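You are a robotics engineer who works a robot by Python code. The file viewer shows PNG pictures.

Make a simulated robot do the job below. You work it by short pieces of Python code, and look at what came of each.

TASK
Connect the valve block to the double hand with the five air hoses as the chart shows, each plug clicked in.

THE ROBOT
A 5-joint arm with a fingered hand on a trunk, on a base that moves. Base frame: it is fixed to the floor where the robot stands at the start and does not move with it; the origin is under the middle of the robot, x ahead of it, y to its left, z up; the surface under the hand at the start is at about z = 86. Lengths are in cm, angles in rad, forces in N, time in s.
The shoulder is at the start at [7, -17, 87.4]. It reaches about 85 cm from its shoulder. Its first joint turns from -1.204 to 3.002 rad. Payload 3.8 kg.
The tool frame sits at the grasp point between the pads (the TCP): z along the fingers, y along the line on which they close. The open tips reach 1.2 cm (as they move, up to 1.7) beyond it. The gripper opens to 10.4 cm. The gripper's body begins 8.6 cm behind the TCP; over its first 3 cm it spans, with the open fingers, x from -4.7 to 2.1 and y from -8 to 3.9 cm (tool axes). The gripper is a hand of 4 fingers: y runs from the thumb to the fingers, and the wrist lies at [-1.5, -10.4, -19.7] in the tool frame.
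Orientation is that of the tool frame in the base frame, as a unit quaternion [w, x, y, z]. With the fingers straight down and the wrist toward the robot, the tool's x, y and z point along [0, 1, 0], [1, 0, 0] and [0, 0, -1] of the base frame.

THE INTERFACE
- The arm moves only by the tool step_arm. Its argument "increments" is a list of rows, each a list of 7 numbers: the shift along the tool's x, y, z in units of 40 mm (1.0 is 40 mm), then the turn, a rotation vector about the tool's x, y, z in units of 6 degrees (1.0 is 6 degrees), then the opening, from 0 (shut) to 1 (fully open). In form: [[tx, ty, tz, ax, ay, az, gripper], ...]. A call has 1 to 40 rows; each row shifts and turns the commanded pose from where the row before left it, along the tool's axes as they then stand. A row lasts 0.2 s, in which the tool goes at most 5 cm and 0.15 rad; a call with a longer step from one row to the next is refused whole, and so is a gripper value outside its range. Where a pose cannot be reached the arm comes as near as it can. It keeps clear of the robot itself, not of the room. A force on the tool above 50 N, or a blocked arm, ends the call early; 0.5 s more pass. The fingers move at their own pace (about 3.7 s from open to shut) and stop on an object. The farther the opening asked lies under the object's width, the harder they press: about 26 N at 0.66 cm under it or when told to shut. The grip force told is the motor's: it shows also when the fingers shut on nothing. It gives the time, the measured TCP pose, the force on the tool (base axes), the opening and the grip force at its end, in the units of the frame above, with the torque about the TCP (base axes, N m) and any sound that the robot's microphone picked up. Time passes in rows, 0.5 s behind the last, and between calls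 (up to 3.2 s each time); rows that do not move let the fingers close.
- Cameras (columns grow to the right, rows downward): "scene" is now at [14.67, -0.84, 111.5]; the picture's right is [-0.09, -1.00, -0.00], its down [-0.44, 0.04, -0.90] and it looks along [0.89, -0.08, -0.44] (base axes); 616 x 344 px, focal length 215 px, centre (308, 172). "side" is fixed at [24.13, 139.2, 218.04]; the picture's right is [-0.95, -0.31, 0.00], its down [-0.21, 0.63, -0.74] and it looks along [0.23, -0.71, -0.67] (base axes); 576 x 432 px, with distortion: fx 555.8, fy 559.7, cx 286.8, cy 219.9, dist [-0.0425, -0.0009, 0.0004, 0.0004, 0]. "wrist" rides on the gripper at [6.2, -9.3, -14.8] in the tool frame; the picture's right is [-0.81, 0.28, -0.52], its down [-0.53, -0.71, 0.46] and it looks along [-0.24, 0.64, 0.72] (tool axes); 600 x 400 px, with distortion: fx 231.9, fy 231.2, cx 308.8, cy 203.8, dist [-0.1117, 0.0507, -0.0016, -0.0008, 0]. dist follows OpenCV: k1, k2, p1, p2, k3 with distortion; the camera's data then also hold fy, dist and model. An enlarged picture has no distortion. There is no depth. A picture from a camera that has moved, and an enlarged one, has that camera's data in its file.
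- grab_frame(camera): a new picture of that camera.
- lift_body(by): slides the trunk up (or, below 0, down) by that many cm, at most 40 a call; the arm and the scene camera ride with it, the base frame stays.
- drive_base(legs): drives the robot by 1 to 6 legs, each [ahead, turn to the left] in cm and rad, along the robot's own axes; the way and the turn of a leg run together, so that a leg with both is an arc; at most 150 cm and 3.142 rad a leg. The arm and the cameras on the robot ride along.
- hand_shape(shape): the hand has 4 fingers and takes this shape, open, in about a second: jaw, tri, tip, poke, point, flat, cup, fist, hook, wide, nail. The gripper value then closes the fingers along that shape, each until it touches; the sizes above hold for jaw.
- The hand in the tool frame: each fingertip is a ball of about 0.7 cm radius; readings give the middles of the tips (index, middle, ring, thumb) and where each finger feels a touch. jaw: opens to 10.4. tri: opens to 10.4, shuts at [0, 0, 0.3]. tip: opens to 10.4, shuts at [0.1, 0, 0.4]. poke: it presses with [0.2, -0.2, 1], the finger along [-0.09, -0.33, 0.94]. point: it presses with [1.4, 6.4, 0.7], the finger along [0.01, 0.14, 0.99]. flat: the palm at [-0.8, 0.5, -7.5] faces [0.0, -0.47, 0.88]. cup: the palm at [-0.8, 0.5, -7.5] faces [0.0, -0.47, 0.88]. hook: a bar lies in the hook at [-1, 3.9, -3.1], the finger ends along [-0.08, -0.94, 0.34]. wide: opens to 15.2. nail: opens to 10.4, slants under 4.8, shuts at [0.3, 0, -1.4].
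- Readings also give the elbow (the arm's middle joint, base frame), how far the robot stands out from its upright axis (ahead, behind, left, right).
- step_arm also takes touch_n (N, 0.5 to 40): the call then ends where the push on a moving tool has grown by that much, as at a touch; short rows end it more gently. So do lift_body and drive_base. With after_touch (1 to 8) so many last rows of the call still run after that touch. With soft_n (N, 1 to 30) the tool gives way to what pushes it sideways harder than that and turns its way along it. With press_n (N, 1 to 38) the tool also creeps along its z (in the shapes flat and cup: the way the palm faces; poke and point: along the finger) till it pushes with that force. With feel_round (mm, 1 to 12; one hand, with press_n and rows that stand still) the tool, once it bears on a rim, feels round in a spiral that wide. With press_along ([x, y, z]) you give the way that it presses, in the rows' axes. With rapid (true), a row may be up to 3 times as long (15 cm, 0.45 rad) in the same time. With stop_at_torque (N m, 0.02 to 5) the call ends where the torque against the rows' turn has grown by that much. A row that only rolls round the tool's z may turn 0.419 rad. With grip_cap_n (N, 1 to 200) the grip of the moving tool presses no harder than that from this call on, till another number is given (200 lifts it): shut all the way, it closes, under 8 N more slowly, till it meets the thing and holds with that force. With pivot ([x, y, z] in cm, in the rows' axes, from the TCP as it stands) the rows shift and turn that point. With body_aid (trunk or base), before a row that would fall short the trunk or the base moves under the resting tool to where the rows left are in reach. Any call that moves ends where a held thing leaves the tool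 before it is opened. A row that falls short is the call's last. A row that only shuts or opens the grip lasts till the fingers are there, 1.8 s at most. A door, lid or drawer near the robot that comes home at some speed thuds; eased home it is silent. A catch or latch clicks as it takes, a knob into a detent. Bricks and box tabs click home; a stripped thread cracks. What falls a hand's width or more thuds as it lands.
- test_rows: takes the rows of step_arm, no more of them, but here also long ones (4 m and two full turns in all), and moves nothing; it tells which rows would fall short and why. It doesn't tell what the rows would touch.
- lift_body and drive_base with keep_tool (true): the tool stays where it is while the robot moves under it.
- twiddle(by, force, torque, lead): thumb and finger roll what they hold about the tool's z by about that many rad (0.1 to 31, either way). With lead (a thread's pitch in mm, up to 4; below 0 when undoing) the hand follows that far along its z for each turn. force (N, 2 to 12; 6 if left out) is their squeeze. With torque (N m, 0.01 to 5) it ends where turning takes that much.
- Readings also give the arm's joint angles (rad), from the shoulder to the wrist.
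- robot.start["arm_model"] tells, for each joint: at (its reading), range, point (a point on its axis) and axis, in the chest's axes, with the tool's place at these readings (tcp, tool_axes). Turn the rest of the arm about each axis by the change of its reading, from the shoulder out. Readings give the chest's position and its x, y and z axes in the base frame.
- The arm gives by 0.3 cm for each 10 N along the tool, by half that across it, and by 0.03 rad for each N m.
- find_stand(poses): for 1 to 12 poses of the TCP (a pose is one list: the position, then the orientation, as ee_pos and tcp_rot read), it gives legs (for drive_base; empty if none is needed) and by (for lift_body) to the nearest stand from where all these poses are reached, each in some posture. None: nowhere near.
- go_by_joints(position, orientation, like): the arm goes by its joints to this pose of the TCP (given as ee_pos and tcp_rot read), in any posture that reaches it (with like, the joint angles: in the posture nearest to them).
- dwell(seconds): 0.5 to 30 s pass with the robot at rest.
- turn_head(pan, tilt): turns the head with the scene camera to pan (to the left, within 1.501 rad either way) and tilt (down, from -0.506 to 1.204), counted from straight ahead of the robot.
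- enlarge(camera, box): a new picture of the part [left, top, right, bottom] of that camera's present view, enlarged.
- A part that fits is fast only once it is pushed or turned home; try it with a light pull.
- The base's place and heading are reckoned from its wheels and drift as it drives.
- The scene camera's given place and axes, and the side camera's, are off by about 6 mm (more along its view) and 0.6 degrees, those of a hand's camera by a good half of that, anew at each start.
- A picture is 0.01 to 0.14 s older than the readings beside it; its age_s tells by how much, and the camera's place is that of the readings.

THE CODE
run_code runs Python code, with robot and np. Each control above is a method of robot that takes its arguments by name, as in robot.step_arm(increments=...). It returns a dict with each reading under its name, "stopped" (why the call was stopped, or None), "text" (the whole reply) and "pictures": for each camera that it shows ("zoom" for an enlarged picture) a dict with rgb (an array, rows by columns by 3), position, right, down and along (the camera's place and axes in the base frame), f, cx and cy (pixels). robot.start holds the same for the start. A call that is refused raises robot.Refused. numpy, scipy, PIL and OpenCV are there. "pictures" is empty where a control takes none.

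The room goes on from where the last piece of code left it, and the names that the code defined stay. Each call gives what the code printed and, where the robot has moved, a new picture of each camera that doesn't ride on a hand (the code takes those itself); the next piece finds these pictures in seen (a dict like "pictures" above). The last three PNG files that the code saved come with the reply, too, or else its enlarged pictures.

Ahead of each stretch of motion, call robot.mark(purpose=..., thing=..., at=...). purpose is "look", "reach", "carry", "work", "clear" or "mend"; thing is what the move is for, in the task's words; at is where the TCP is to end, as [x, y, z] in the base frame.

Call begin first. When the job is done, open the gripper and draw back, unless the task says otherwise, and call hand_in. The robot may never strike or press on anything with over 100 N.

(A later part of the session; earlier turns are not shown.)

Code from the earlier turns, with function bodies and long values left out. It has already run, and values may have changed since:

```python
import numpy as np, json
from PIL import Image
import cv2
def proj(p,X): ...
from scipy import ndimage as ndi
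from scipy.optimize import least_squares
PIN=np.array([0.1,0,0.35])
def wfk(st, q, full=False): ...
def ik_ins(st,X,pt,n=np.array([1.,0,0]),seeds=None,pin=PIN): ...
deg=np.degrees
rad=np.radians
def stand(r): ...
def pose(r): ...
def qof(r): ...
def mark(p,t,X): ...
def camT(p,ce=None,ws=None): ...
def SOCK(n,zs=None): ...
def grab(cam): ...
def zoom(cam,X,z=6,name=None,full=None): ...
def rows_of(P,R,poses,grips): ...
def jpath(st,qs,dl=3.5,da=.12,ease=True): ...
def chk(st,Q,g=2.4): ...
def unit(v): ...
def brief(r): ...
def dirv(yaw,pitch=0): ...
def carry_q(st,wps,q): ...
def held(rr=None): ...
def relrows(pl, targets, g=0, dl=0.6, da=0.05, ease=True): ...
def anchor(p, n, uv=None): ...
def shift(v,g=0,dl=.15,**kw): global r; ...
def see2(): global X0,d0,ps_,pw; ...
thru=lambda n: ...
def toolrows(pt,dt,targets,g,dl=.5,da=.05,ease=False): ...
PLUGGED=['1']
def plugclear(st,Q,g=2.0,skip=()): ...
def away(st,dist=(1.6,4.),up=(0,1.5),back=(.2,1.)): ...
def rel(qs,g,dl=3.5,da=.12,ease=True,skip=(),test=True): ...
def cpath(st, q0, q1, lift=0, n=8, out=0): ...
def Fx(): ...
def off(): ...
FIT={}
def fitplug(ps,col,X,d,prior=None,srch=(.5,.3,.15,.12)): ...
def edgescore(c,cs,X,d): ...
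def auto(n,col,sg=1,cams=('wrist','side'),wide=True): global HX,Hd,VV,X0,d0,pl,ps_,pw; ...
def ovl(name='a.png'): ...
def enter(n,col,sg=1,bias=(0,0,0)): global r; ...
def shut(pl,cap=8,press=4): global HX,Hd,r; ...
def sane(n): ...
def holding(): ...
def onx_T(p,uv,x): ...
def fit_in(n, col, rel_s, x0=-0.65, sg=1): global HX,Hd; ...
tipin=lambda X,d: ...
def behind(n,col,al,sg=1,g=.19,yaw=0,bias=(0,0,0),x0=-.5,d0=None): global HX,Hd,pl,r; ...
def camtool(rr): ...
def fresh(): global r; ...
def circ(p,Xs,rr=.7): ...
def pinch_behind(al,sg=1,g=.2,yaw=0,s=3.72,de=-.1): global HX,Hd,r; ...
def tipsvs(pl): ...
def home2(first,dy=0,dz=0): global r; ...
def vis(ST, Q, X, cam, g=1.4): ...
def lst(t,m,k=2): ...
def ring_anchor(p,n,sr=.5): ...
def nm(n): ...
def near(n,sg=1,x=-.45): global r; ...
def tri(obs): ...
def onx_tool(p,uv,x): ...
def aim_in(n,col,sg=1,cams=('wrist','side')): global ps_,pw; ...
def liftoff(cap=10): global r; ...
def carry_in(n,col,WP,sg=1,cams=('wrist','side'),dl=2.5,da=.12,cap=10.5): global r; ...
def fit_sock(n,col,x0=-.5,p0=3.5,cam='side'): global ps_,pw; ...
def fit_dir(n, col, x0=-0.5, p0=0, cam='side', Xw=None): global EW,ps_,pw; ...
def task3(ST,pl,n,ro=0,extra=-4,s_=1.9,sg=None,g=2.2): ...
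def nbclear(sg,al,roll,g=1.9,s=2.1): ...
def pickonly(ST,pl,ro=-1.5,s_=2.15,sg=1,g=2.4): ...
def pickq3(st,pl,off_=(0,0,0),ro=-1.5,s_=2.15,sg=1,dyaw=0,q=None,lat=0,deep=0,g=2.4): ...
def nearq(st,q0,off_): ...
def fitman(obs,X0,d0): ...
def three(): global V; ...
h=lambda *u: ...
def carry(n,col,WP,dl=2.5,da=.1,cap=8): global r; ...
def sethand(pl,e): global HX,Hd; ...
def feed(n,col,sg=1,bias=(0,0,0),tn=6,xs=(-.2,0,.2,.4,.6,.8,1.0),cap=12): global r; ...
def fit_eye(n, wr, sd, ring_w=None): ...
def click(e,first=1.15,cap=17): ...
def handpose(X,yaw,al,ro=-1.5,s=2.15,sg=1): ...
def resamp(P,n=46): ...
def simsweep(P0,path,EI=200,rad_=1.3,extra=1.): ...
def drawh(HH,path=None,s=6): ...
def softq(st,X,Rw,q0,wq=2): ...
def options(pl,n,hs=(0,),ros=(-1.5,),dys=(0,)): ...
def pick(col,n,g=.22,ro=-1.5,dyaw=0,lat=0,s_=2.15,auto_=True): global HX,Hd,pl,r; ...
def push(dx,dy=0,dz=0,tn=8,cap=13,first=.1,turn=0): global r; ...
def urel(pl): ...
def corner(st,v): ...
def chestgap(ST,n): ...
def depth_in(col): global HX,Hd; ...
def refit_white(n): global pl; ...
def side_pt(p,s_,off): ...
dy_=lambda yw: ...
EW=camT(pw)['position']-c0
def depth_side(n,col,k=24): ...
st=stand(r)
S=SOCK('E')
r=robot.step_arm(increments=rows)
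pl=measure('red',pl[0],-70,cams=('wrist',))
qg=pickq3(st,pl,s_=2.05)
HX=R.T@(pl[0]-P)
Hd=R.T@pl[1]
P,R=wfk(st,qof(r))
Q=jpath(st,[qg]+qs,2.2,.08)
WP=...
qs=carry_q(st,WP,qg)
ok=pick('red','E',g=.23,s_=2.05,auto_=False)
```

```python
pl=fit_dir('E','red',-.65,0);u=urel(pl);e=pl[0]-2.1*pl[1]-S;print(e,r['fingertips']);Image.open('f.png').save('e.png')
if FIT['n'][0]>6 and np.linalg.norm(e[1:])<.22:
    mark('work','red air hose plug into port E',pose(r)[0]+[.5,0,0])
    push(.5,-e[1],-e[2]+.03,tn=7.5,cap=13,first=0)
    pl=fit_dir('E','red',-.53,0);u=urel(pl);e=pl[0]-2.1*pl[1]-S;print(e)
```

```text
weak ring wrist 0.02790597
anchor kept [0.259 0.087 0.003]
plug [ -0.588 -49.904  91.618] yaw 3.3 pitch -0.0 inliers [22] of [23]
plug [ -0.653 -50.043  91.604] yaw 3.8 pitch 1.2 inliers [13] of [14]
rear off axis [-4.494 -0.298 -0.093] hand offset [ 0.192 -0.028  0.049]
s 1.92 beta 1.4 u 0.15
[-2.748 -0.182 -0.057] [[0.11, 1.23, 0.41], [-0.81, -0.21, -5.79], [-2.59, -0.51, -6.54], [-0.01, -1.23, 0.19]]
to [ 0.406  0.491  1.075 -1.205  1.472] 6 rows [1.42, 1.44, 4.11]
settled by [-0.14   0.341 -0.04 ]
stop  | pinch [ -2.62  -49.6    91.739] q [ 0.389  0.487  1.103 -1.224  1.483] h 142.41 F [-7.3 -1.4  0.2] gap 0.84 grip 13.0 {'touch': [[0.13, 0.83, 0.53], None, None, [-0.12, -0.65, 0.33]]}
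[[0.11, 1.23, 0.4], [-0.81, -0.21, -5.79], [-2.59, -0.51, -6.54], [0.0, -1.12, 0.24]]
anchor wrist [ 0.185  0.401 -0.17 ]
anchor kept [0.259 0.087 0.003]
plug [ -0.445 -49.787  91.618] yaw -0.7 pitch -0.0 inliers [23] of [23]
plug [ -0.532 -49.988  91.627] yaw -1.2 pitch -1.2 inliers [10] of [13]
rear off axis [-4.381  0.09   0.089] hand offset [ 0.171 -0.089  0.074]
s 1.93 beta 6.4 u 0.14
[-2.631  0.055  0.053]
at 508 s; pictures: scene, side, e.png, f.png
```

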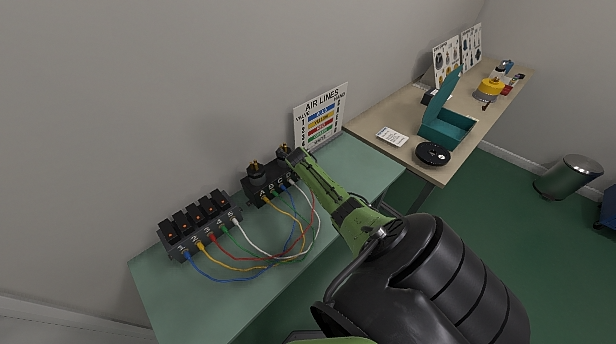

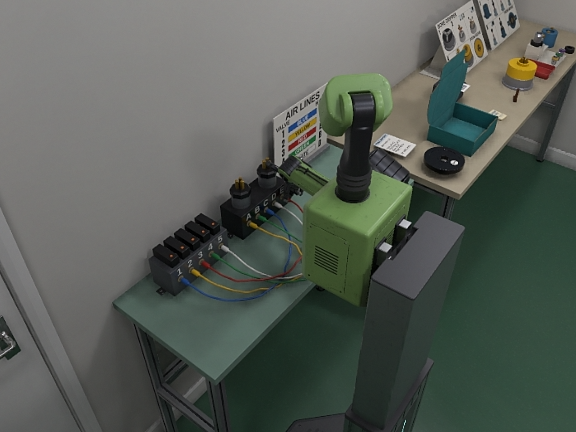

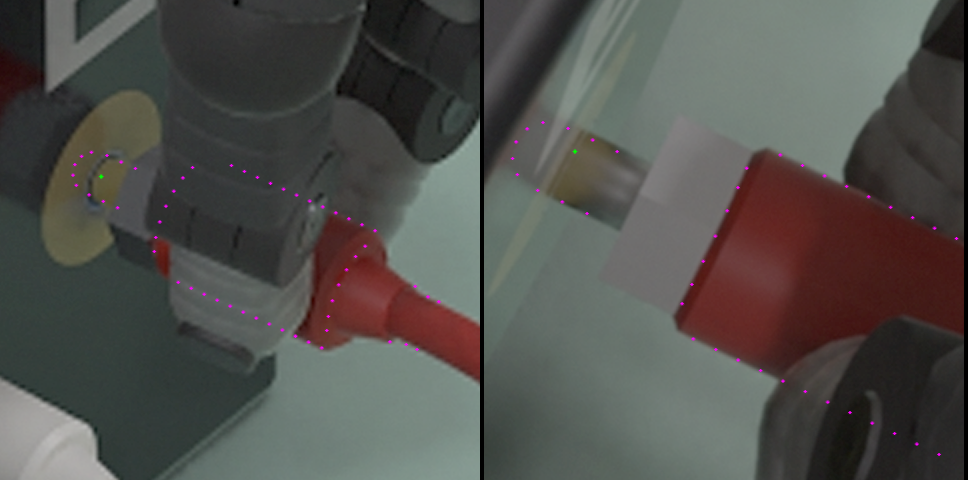

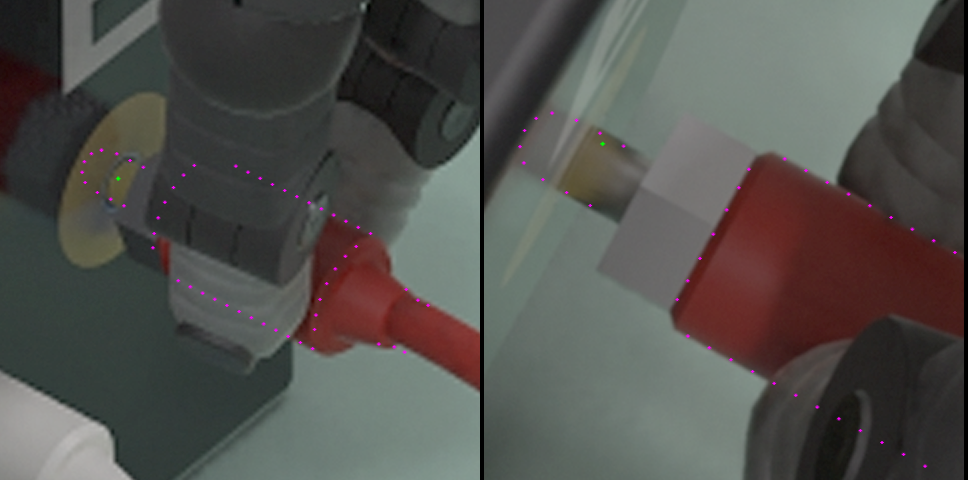

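```python
mark('work','red air hose plug into port E',pose(r)[0]+[-.2,0,-.5])
X,d=held();rows,end=relrows((X,d),[(X+[-.3,0,0],d)],g=0,dl=.35,ease=False)
r=robot.step_arm(increments=rows+[[0]*6+[.2]]);fresh();brief(r)
pl=fit_dir('E','red',-.57,4);sethand(pl,EW);Image.open('f.png').save('e.png')
P,R=pose(r);dt=R.T@dirv(0);a=np.arctan2(dt[2],dt[0]);wt=np.array([-np.sin(a),0,np.cos(a)]);print(dt,deg(a));pt=PIN+[0,.17,0]-.2*wt
assert FIT['n'][0]>5 and abs(pl[1][2])<.16 and np.linalg.norm(EW)<.45
rows,end=toolrows(pt,dt,[(pl[0]-2.15*pl[1]-EW,dirv(-3))],.2,dl=.35,da=.05)
r=robot.step_arm(increments=rows+[[0]*6+[.2]]+[[0]*6+[0]]*2,grip_cap_n=7.5);fresh();brief(r);print(r['fingertips'])
pl=fit_dir('E','red',-.57,4);u=urel(pl);sethand(pl,EW);e=pl[0]-2.1*pl[1]-S;print(e)
```

```text
to [ 0.377  0.49   1.12  -1.229  1.488] 1 rows [2.25, 2.27, 4.9]
settled by [-0.118  0.129 -0.201]
stop  | pinch [ -2.535 -49.601  91.739] q [ 0.386  0.49   1.103 -1.208  1.485] h 142.32 F [0.6 1.2 1. ] gap 2.19 grip 0.0 {}
anchor wrist [ 0.261  0.302 -0.121]
anchor kept [0.259 0.087 0.003]
plug [ -0.489 -49.737  91.578] yaw -3.0 pitch 4.0 inliers [25] of [26]
plug [ -0.57  -49.97   91.566] yaw -2.6 pitch 4.9 inliers [14] of [17]
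rear off axis [-4.402  0.203 -0.384] hand offset [ 0.176 -0.109  0.082]
in hand: hex front [1.752 0.461 0.976] dir [0.981 0.125 0.146] alpha 8.5 beta 7.2 ahead of pinch 1.77 axis off [-0.085  0.241  0.367]
[0.967 0.093 0.237] 13.799792182738134
to [ 0.39   0.485  1.083 -1.218  1.535] 3 rows [1.8, 1.84, 4.19]
settled by [-0.108  0.042 -0.102]
stop  | pinch [ -2.94  -49.714  91.348] q [ 0.389  0.487  1.086 -1.227  1.53 ] h 142.32 F [-1.9 -0.4  0.6] gap 0.95 grip 7.4 {'mean force': [-0.52, -0.03, 0.03], 'touch': [[0.23, 0.83, 0.46], None, None, [-0.03, -0.79, 0.28]]}
[[0.13, 1.2, 0.42], [-0.89, -0.26, -5.35], [-2.45, -0.69, -6.19], [0.02, -1.34, 0.28]]
weak ring wrist 0.027956111
anchor kept [0.259 0.087 0.003]
plug [ -0.509 -49.977  91.578] yaw -3.2 pitch 4.0 inliers [24] of [26]
plug [ -0.57  -49.976  91.557] yaw -2.4 pitch 6.0 inliers [8] of [11]
rear off axis [-4.395  0.183 -0.465] hand offset [ 0.198  0.094 -0.001]
s 2.20 beta 3.7 u 0.30
in hand: hex front [2.258 0.407 0.613] dir [0.989 0.065 0.133] alpha 7.6 beta 3.7 ahead of pinch 2.20 axis off [-0.014  0.265 -0.028]
[-2.657  0.111 -0.281]
at 513 s; pictures: scene, side, e.png, f.png
```

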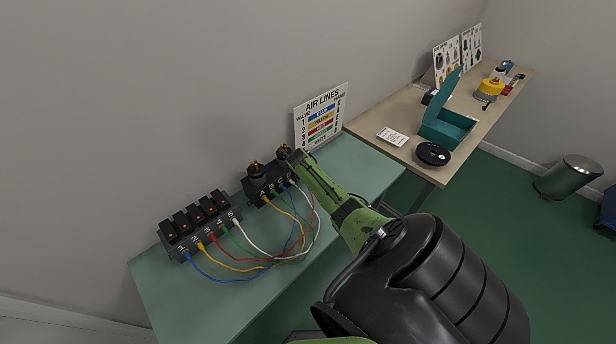

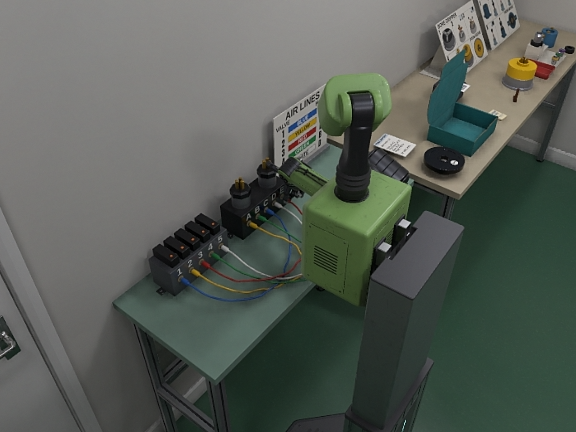

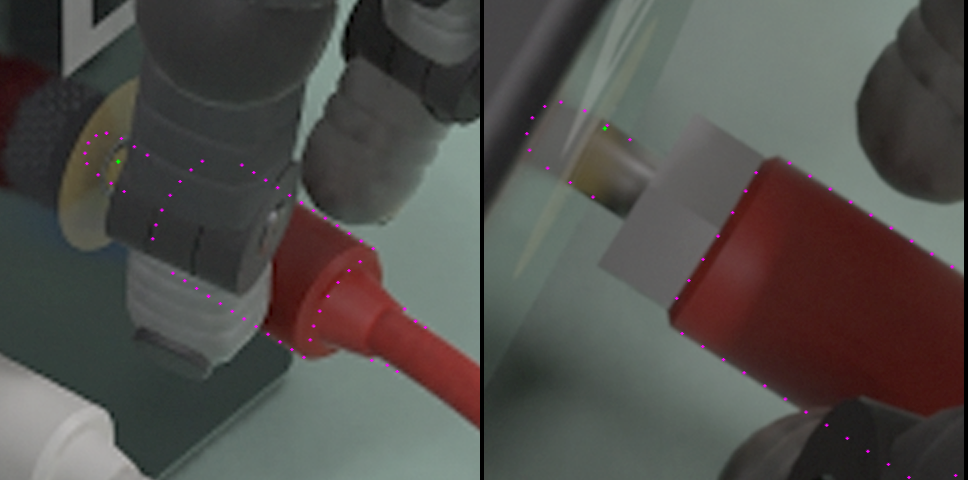

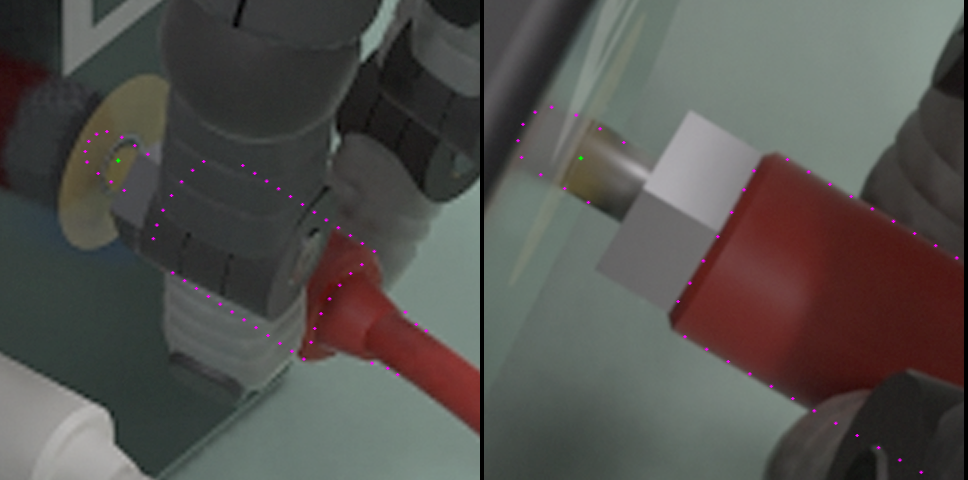

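```python
push(.6,-e[1],-e[2]+.03,tn=9,cap=12,first=0.08)
pl=fit_dir('E','red',-.54,1);u=urel(pl);sethand(pl,EW);e=pl[0]-2.1*pl[1]-S;print(e)
```

```text
to [ 0.413  0.485  1.061 -1.223  1.519] 7 rows [1.71, 1.76, 3.87]
settled by [-0.152  0.028  0.02 ]
stop  | pinch [ -2.769 -49.86   91.598] q [ 0.41   0.488  1.07  -1.236  1.523] h 142.21 F [-8.7 -1.5 -1. ] gap 1.03 grip 11.6 {'touch': [[0.15, 0.74, 0.43], None, None, [-0.17, -0.79, 0.24]]}
[[0.09, 1.02, 0.44], [-0.89, -0.21, -5.75], [-2.47, -0.36, -6.6], [-0.13, -1.29, 0.19]]
ring not in view wrist
anchor kept [0.259 0.087 0.003]
plug [ -0.509 -49.946  91.608] yaw 1.6 pitch 1.0 inliers [25] of [25]
plug [ -0.543 -50.013  91.618] yaw 1.2 pitch 0.0 inliers [7] of [11]
rear off axis [-4.392 -0.095 -0.002] hand offset [0.225 0.025 0.027]
s 2.00 beta 0.9 u 0.32
in hand: hex front [2.043 0.252 0.794] dir [0.971 0.016 0.237] alpha 13.7 beta 0.9 ahead of pinch 2.00 axis off [ 0.004  0.219 -0.03 ]
[-2.642 -0.058 -0.001]
at 515 s; pictures: scene, side, f.png
```

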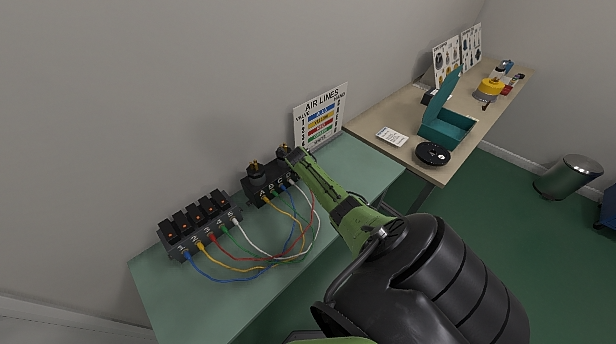

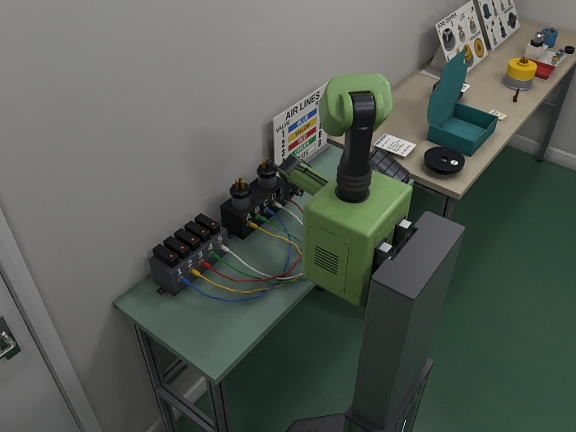

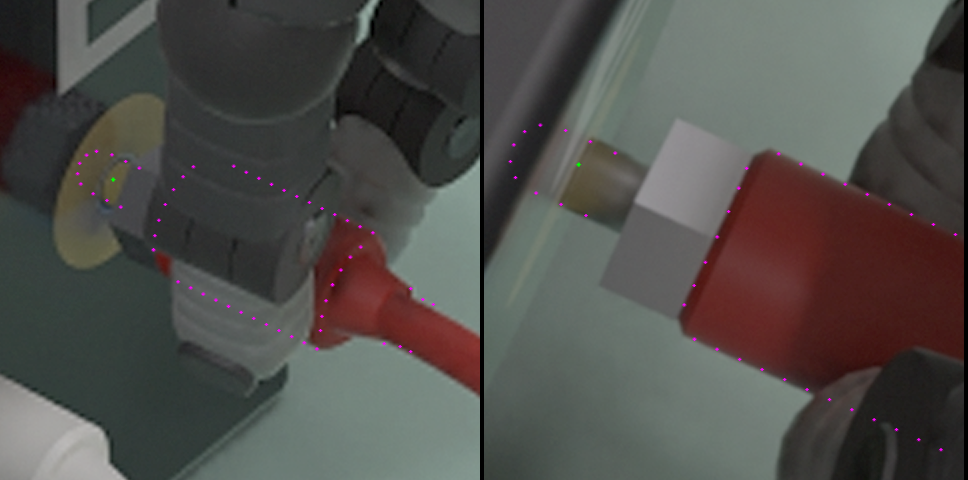

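```python
ok=click(np.array([0,-.05,-.02]),first=1.5+Fx()*.055);print(ok);see2()
```

```text
to [ 0.455  0.479  1.007 -1.215  1.506] 9 rows [1.06, 1.11, 3.21]
settled by [ 0.053  0.016 -0.115]
stop  | pinch [ -2.061 -49.879  91.444] q [ 0.46   0.477  0.987 -1.209  1.504] h 142.32 F [-16.2   0.7   1.4] gap 0.85 grip 17.2 {'touch': [[0.14, 0.79, 0.41], None, None, [-0.15, -0.69, 0.35]], 'heard': 'snap'}
[[0.17, 1.15, 0.44], [-0.94, -0.17, -5.9], [-2.47, -0.36, -6.6], [-0.19, -1.25, 0.17]]
to [ 0.398  0.488  1.075 -1.239  1.526] 4 rows [1.79, 1.84, 3.39]
stop  | pinch [ -2.483 -49.84   91.58 ] q [ 0.414  0.487  1.066 -1.23   1.522] h 142.3 F [ 1.4 -1.5 -2.4] gap 0.91 grip 17.4 {'touch': [[0.1, 0.73, 0.39], None, None, [0.12, -0.77, 0.37]]}
settled by [ 0.05   0.074 -0.116]
True
[ -0.433 -49.943  91.467] [1.    0.022 0.006]
at 518 s; pictures: scene, side, a.png
```

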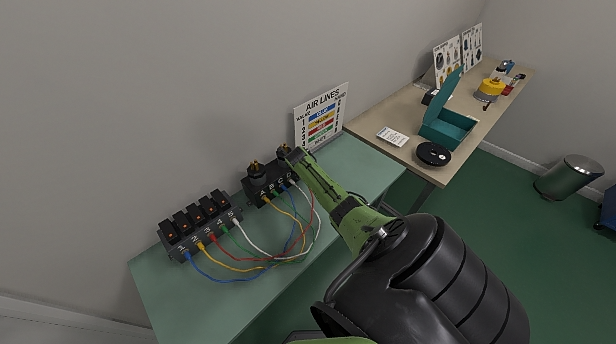

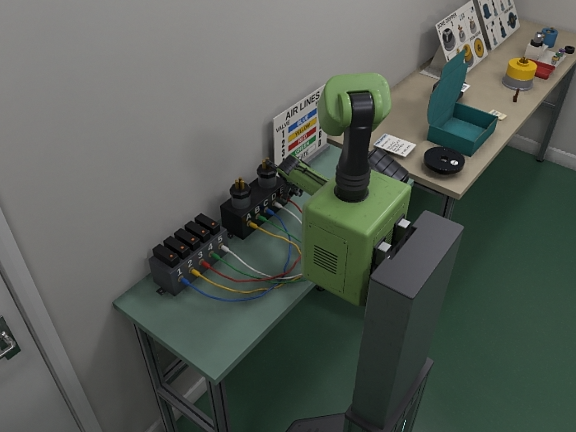

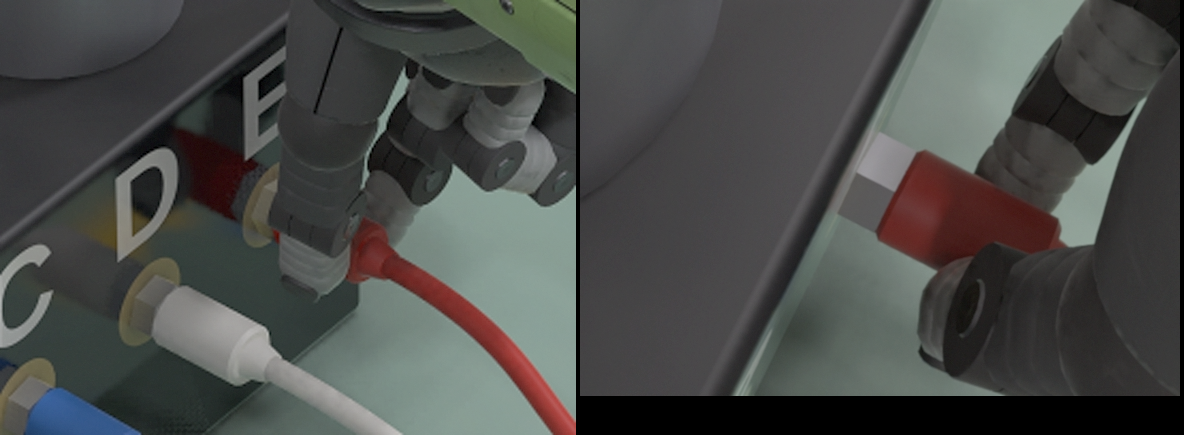

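```python
shift([-.35,0,-.05],dl=.18,hold=1);fresh();brief(r)
pw=zoom('wrist',S+[-1,0,0],5.5);ims=[pw['rgb']]
assert Fx()>2.5
PLUGGED.append('E')
mark('clear','red air hose plug in port E',pose(r)[0]+[-14,-14,16])
r=robot.step_arm(increments=[[0]*6+[.22]]);fresh();brief(r);print(camT(grab('wrist'))['position'])
for n in 'EDCBA':
    p=zoom('wrist',SOCK(n)+[-1,0,0],5.5)
    if p:ims.append(p['rgb'])
    else:print('not in view',n)
while len(ims)<6:ims.append(ims[0]*0)
ims=[cv2.resize(i,(600,396)) for i in ims]
Image.fromarray(np.vstack([np.hstack(ims[i:i+2]) for i in(0,2,4)])).save('w.png')
```

```text
to [ 0.4    0.488  1.081 -1.231  1.53 ] 2 rows [1.74, 1.8, 3.97]
stop  | pinch [ -2.569 -49.8    91.711] q [ 0.391  0.49   1.096 -1.229  1.531] h 142.37 F [ 4.9 -0.3 -1.5] gap 0.91 grip 16.5 {'touch': [[0.1, 0.71, 0.4], None, None, [0.12, -0.79, 0.28]]}
settled by [-0.097  0.196 -0.113]
stop  | pinch [ -2.666 -49.605  91.598] q [ 0.386  0.488  1.102 -1.23   1.533] h 142.37 F [ 4.9 -0.3 -1.5] gap 0.91 grip 16.5 {'touch': [[0.1, 0.71, 0.4], None, None, [0.12, -0.79, 0.28]]}
settled by [-0.135  0.022 -0.063]
stop  | pinch [ -2.841 -49.636  91.679] q [ 0.389  0.49   1.098 -1.231  1.532] h 142.28 F [ 0.9 -0.2  0.3] gap 1.98 grip 0.0 {'mean force': [1.03, -0.32, -0.71]}
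[ -1.171 -43.104 108.778]
not in view B
not in view A
at 521 s; pictures: scene, side, w.png
```

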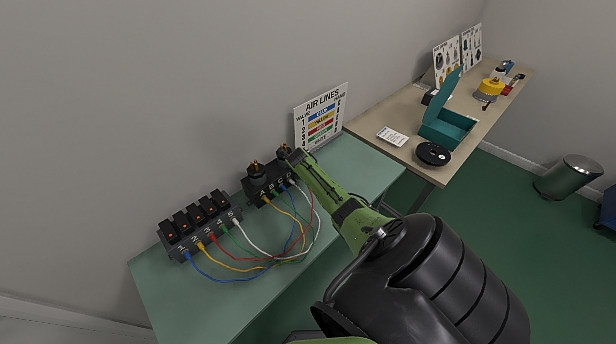

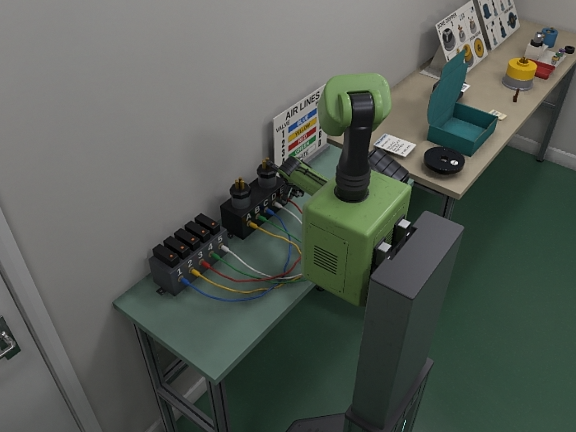

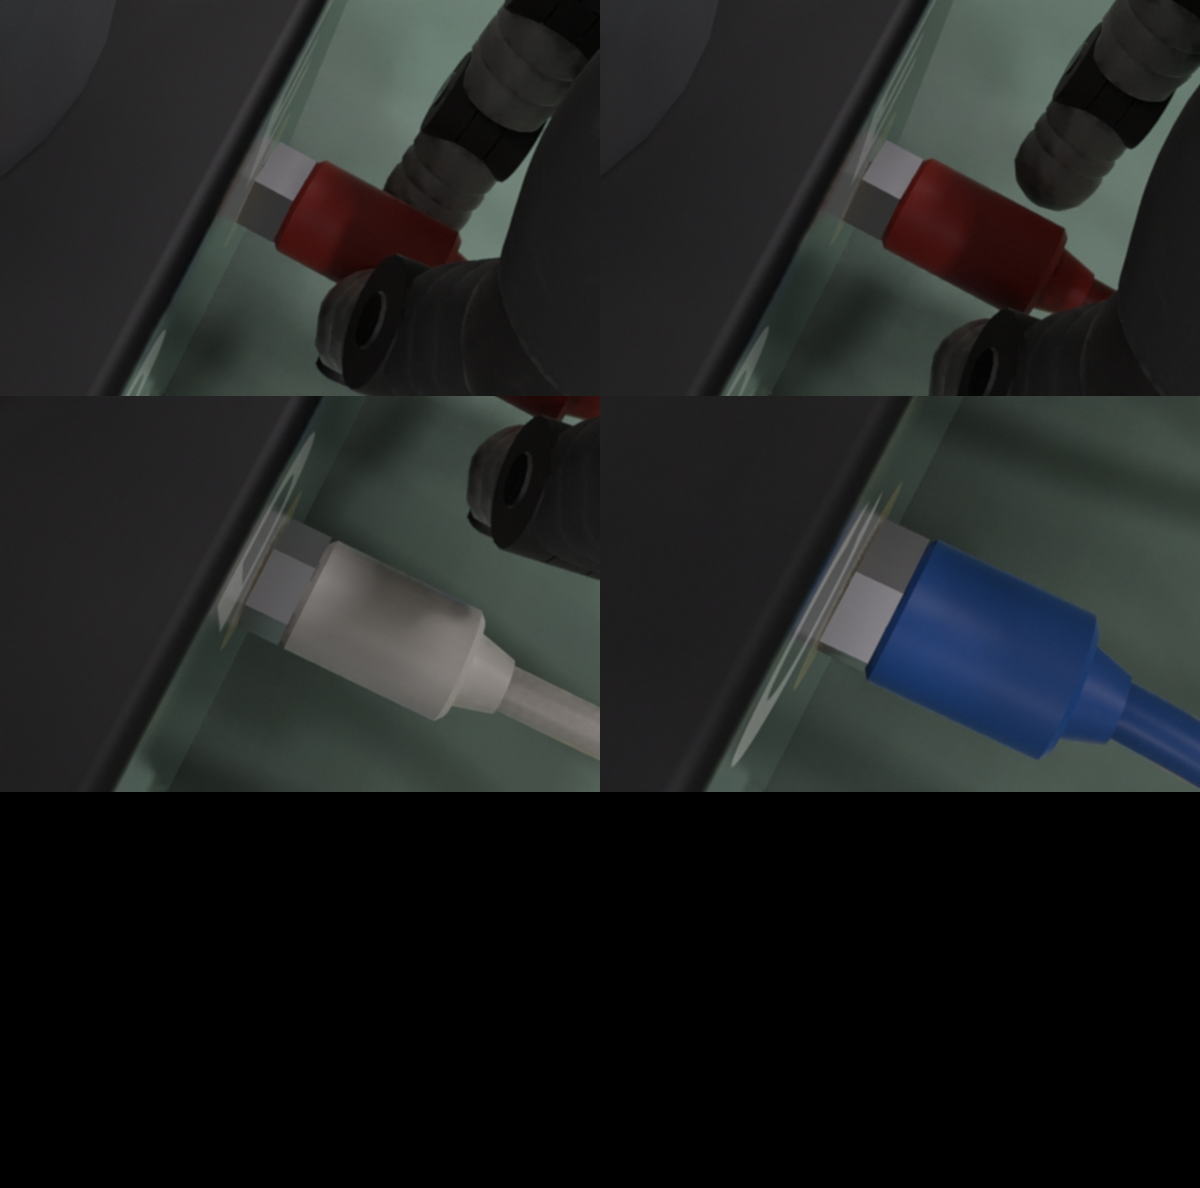

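```python
st=stand(r);qa=away(st,dist=(1.5,2.5),up=(0,4.5),back=(.1,.3))
rows=rel(qa,.22,dl=2)
r=robot.step_arm(increments=rows);fresh();brief(r);print(camT(grab('wrist'))['position'])
ims=[]
for n in 'EDCBA':
    p=zoom('wrist',SOCK(n)+[-1,0,0],6)
    if p:ims.append(p['rgb'])
    else:print('not in view',n)
while len(ims)<6:ims.append(ims[0]*0)
ims=[cv2.resize(i,(600,396)) for i in ims]
Image.fromarray(np.vstack([np.hstack(ims[i:i+2]) for i in(0,2,4)])).save('w.png')
```

```text
6 rows; clear [2.12, 2.19, 4.66] {'D': 1.19, 'E': 0.21} every row is in reach
settled by [ 0.052  0.211 -0.089]
stop  | pinch [ -3.095 -50.019  98.598] q [ 0.374  0.545  1.337 -1.458  1.521] h 142.28 F [-1.  -0.2 -0.3] gap 1.98 grip 0.1 {}
[ -1.262 -42.528 115.283]
not in view B
not in view A
at 522 s; pictures: scene, side, w.png
```

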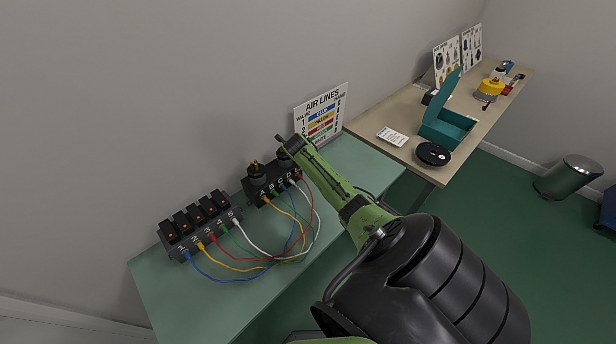

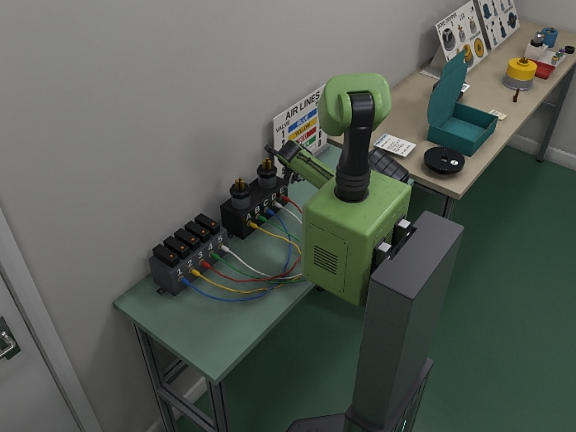

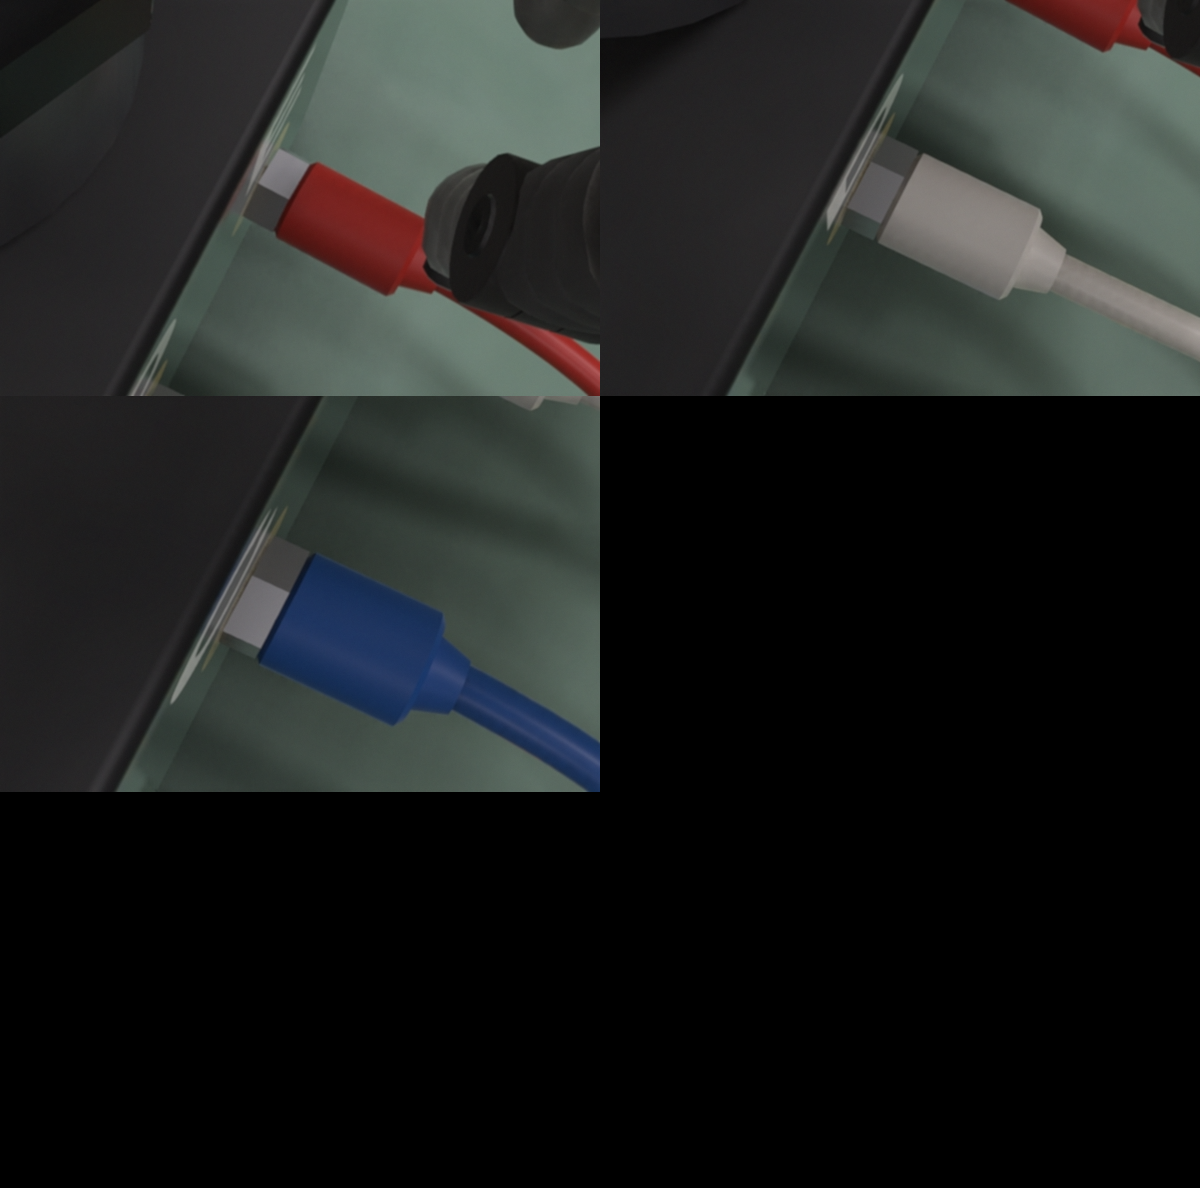

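```python
def ringfit(p,n):
    c=camT(p);im=p['rgb'].astype(np.float32);R_,G_,B_=im.transpose(2,0,1);ch=R_-B_*.6
    x=np.zeros(2)
    for it,w in enumerate((.38,.22,.2)):
        E=[];rs=np.arange(1.1-w,1.1+w+1e-6,.01)
        for a in np.arange(0,6.28,.07):
            P=SOCK(n)+np.c_[0*rs,x[0]+rs*np.cos(a),x[1]+rs*np.sin(a)];uv=proj(c,P)-.5
            # skip what the plug hides
            o=c['position'];hid=False
            for Q in(P[0],P[-1]):
                d=unit(o-Q);t=np.linspace(0,8,60)[:,None];L=Q+t*d-SOCK(n)
                if ((np.hypot(L[:,1]-x[0],L[:,2]-x[1])<min(.86,1.08-w))&(L[:,0]>-3.3)).any():hid=True
            if hid:continue
            v=ndi.map_coordinates(ch,[uv[:,1],uv[:,0]],order=1);g=-ndi.gaussian_filter1d(v,4,order=1);k=g.argmax()
            if 2<k<len(rs)-3 and g[k]>.5:E.append(P[k,1:]-SOCK(n)[1:])
        E=np.array(E);so=least_squares(lambda x:np.hypot(*(E-x).T)-1.1,x,loss='cauchy',f_scale=.03);x=so.x
    return x,int((np.abs(so.fun)<.05).sum()),len(E)
import io,contextlib
COL=dict(zip('12345ABCDE','blue yellow red green white yellow green blue white red'.split()))
def seats(names='12345ABCDE'):
    out={};rowsI=[[],[]]
    for n in names:
        ps=[];info=[]
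        with contextlib.redirect_stdout(io.StringIO()):
            for cam,z in(('side',20),('scene',16)):
                p=zoom(cam,SOCK(n)+[-1.5,0,0],z);x,a,b_=ringfit(p,n);anchor(p,n,proj(camT(p),SOCK(n)+np.r_[0,x])[0]);ps.append(p);info.append((x.round(2),a,b_))
            f=fitplug(ps,COL[n],SOCK(n)-[.08,0,0],dirv(0,0),prior=lambda X_,d_:2*np.asarray(thru(n)(X_,d_)),srch=(.3,.2,.12))
        out[n]=f;print(n,COL[n],'x %.2f yaw %.1f pitch %.1f'%(f[0][0],deg(np.arcsin(f[1][1])),deg(np.arcsin(f[1][2]))),FIT['n'],info)
        for p,ri in zip(ps,rowsI):
            u,v=proj(camT(p),SOCK(n)+[-.6,0,0])[0];k=camT(p)['f']/np.linalg.norm(SOCK(n)-camT(p)['position'])
            Mx=np.array([[60/k,0,120-u*60/k],[0,60/k,120-v*60/k]]);ri.append(cv2.warpAffine(p['rgb'],Mx,(240,240),flags=cv2.INTER_CUBIC))
    h_=len(names)//2
    Image.fromarray(np.vstack([np.hstack(ri[i:i+h_]) for ri in rowsI for i in(0,h_)])).save('s.png');return out
SE=seats()
```

```text
1 blue x -0.09 yaw 0.7 pitch 2.0 [35, 35] [(array([-0.03, -0.01]), 53, 53), (array([-0.02,  0.01]), 53, 53)]
2 yellow x -0.11 yaw 2.4 pitch 1.7 [37, 37] [(array([-0.02, -0.01]), 54, 54), (array([-0.02,  0.01]), 54, 54)]
3 red x -0.14 yaw 0.1 pitch 2.8 [35, 37] [(array([-0.01, -0.01]), 54, 54), (array([-0.02,  0.01]), 54, 54)]
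4 green x -0.11 yaw 1.8 pitch 2.0 [36, 35] [(array([-0.01, -0.02]), 53, 53), (array([-0.02,  0.01]), 54, 54)]
5 white x -0.12 yaw 0.0 pitch 1.0 [24, 36] [(array([-0.  , -0.02]), 54, 54), (array([-0.01,  0.  ]), 54, 54)]
A yellow x -0.11 yaw 2.1 pitch -0.4 [35, 35] [(array([-0.  , -0.02]), 54, 54), (array([-0.03,  0.01]), 53, 53)]
B green x -0.21 yaw 1.9 pitch -1.3 [35, 34] [(array([ 0.  , -0.02]), 54, 54), (array([-0.03,  0.  ]), 53, 53)]
C blue x -0.09 yaw -0.7 pitch 2.0 [36, 34] [(array([-0.  , -0.01]), 53, 53), (array([-0.04,  0.01]), 54, 54)]
D white x -0.13 yaw -1.0 pitch 0.4 [21, 28] [(array([-0.  , -0.02]), 54, 54), (array([-0.05,  0.  ]), 54, 54)]
E red x -0.14 yaw -4.1 pitch -1.9 [34, 34] [(array([-0.  , -0.02]), 54, 54), (array([-0.05,  0.  ]), 53, 53)]
at 522 s; pictures: s.png
```

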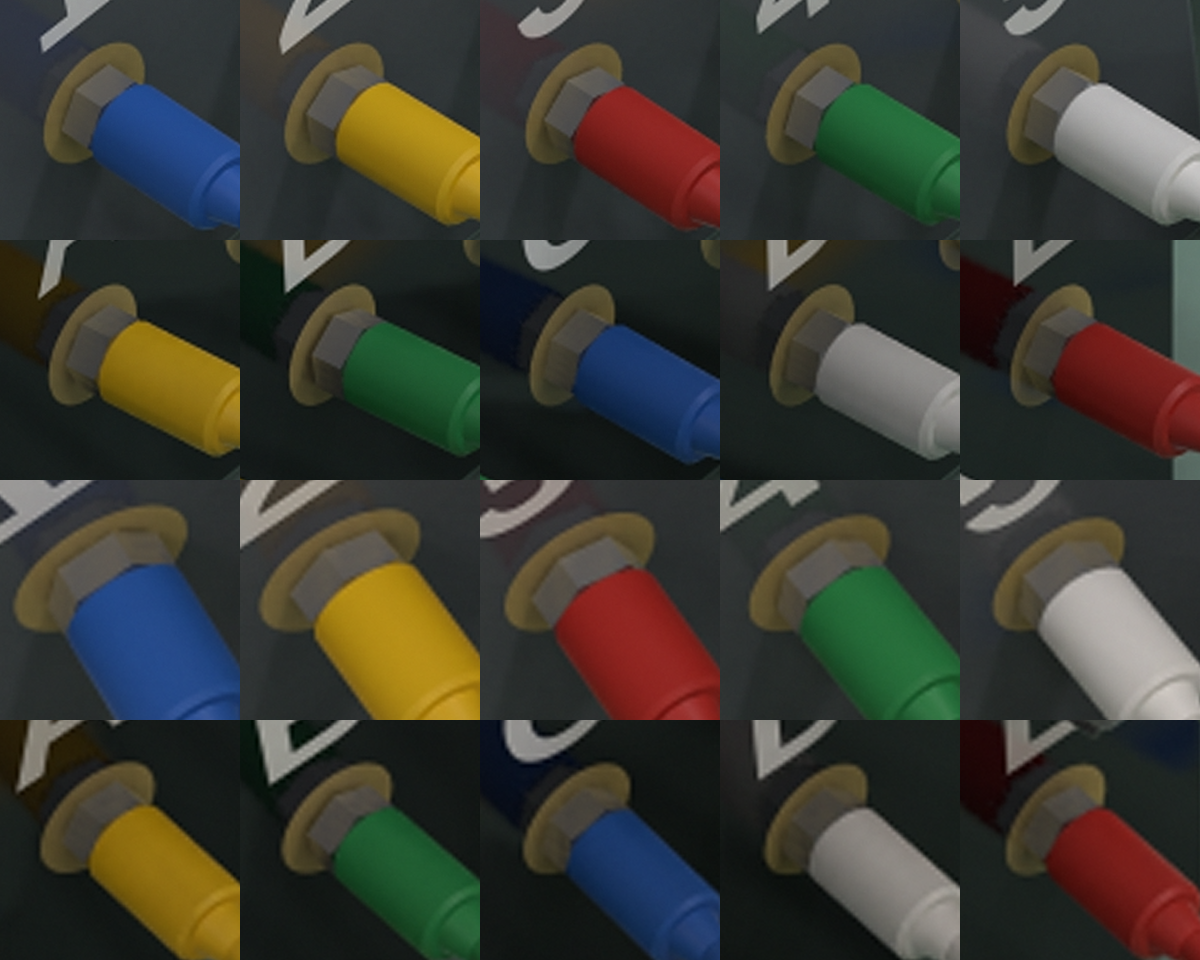

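```python
S=SOCK('B');st=stand(r);pl=(S-.15*SE['B'][1],SE['B'][1])
a=rad(17);dt=np.array([np.cos(a),0,np.sin(a)]);wt=np.array([-np.sin(a),0,np.cos(a)]);pt=PIN+[0,.2,0]-.15*wt
EW=np.array([.15,0,0]);Xp=pl[0]-1.65*pl[1]-EW
qg,c=ik_ins(st,Xp,dt,dirv(0),[np.array([.38,.32,1.25,-1.4,1.65])],pin=pt);R=wfk(st,qg)[1];print(qg,c,deg(np.arcsin(-R[2,1])),chk(st,[qg],2.),plugclear(st,[qg],2.0,skip='B'))
w_=R@wt
qh,c=ik_ins(st,Xp-1.7*w_+[-.1,0,0],dt,dirv(0),[qg],pin=pt);q2,c2=ik_ins(st,Xp-5*w_+[-.8,-1,0],dt,dirv(0),[qh],pin=pt);print(c,c2)
rows=rel(cpath(st,qof(r),q2,.5,3,.3)+[qh],.19,dl=2.8)
assert c<.02 and c2<.02 and min(chk(st,[qg,qh,q2],2.))>.8
mark('mend','green air hose plug in port B',wfk(st,qg)[0])
r=robot.step_arm(increments=rows);fresh();brief(r)
pl=fit_dir('B','green',-.17,-1);sethand(pl,EW)
```

```text
[ 0.35   0.312  1.302 -1.409  1.674] 6.968594010330695e-23 20.356551437576222 [1.25, 1.46, 3.6] {'A': 1.24, 'C': 0.18}
2.3377166637013066e-28 7.537370266365069e-25
8 rows; clear [1.35, 1.56, 4.87] {'A': 2.41, 'C': 0.88, 'B': 0.74} every row is in reach
settled by [-0.112  0.068 -0.039]
stop  | pinch [ -2.113 -37.143  93.143] q [ 0.344  0.331  1.355 -1.459  1.669] h 142.28 F [ 0.8 -0.2  0.5] gap 1.77 grip 0.0 {}
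ring not in view wrist
anchor kept [ 0.126 -0.048  0.025]
plug [ -0.207 -36.609  91.621] yaw 2.1 pitch -1.0 inliers [22] of [22]
plug [ -0.173 -36.505  91.588] yaw 2.1 pitch -1.2 inliers [26] of [29]
rear off axis [-4.019 -0.148  0.049] hand offset [0.16  0.058 0.01 ]
in hand: hex front [ 1.318 -0.029  2.463] dir [ 0.947 -0.027  0.321] alpha 18.7 beta -1.6 ahead of pinch 1.83 axis off [-0.516  0.021  1.526]
at 524 s; pictures: scene, side, f.png
```

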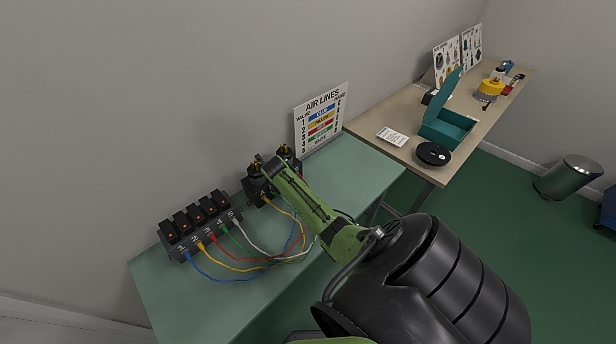

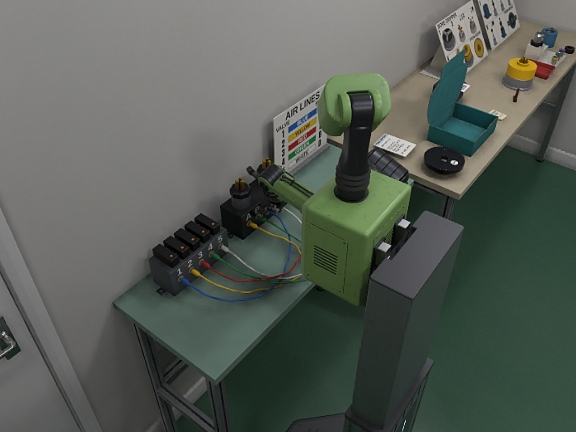

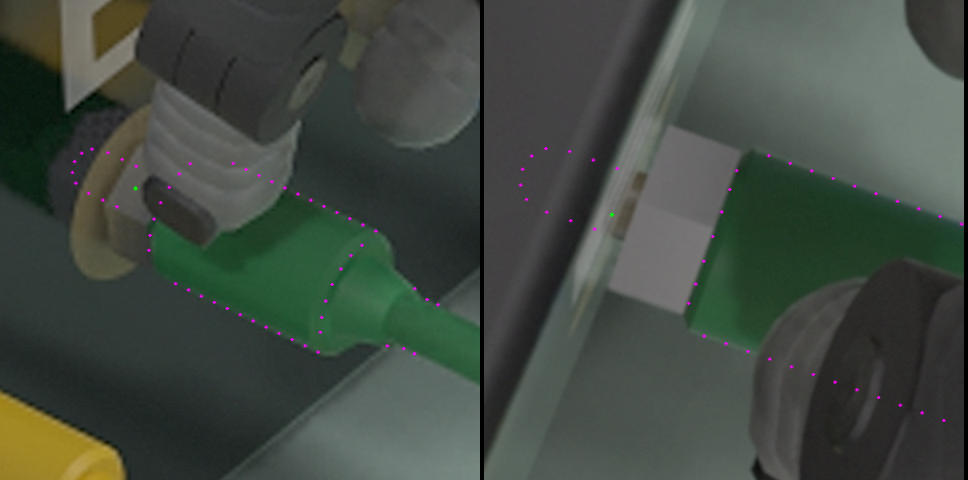

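```python
pt=PIN+[0,.2,0]-.12*wt
rows,end=toolrows(pt,dt,[(pl[0]-1.65*pl[1]-EW,dirv(0))],.2,dl=.55,da=.05)
r=robot.step_arm(increments=rows+[[0]*6+[.2]],touch_n=4);fresh();brief(r);sethand(pl,EW)
if not r['stopped'] and -.36<(HX-((HX-PIN)@Hd)*Hd-PIN)[2]<0:
    r=robot.step_arm(increments=[[0]*6+[0]]*2,grip_cap_n=12);fresh();brief(r);print(r['fingertips'])
pl=fit_dir('B','green',-.17,-1);u=urel(pl);sethand(pl,EW);e=pl[0]-2.1*pl[1]-S;print(e)
```

```text
to [ 0.344  0.313  1.307 -1.409  1.676] 4 rows [1.44, 1.65, 3.65]
settled by [-0.079  0.102 -0.044]
stop  | pinch [ -2.029 -36.245  91.559] q [ 0.343  0.313  1.313 -1.411  1.674] h 142.28 F [-0.5  0.3  0.1] gap 1.77 grip 0.0 {}
in hand: hex front [1.759 0.297 0.723] dir [ 0.946 -0.025  0.323] alpha 18.9 beta -1.4 ahead of pinch 1.68 axis off [ 0.067  0.339 -0.171]
settled by [-0.077  0.101 -0.042]
stop  | pinch [ -2.065 -36.292  91.551] q [ 0.342  0.313  1.315 -1.412  1.676] h 142.27 F [ 0.2 -0.6 -0.2] gap 0.7 grip 11.5 {'mean force': [-0.34, -0.85, -0.02], 'touch': [[-0.07, 0.8, 0.53], None, None, [-0.08, -0.67, 0.29]]}
[[0.15, 1.24, 0.52], [-0.77, -0.35, -5.82], [-2.5, -0.43, -6.52], [0.02, -1.2, 0.33]]
ring not in view wrist
anchor kept [ 0.126 -0.048  0.025]
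plug [ -0.206 -36.534  91.621] yaw 0.3 pitch -1.0 inliers [22] of [22]
plug [ -0.17  -36.499  91.616] yaw 0.4 pitch -0.1 inliers [10] of [15]
rear off axis [-4.02  -0.03   0.003] hand offset [ 0.163 -0.014  0.019]
s 1.73 beta -0.3 u 0.20
in hand: hex front [1.788 0.169 0.749] dir [ 0.955 -0.005  0.295] alpha 17.2 beta -0.3 ahead of pinch 1.73 axis off [ 0.035  0.177 -0.112]
[-2.27  -0.016  0.001]
at 528 s; pictures: scene, side, f.png
```

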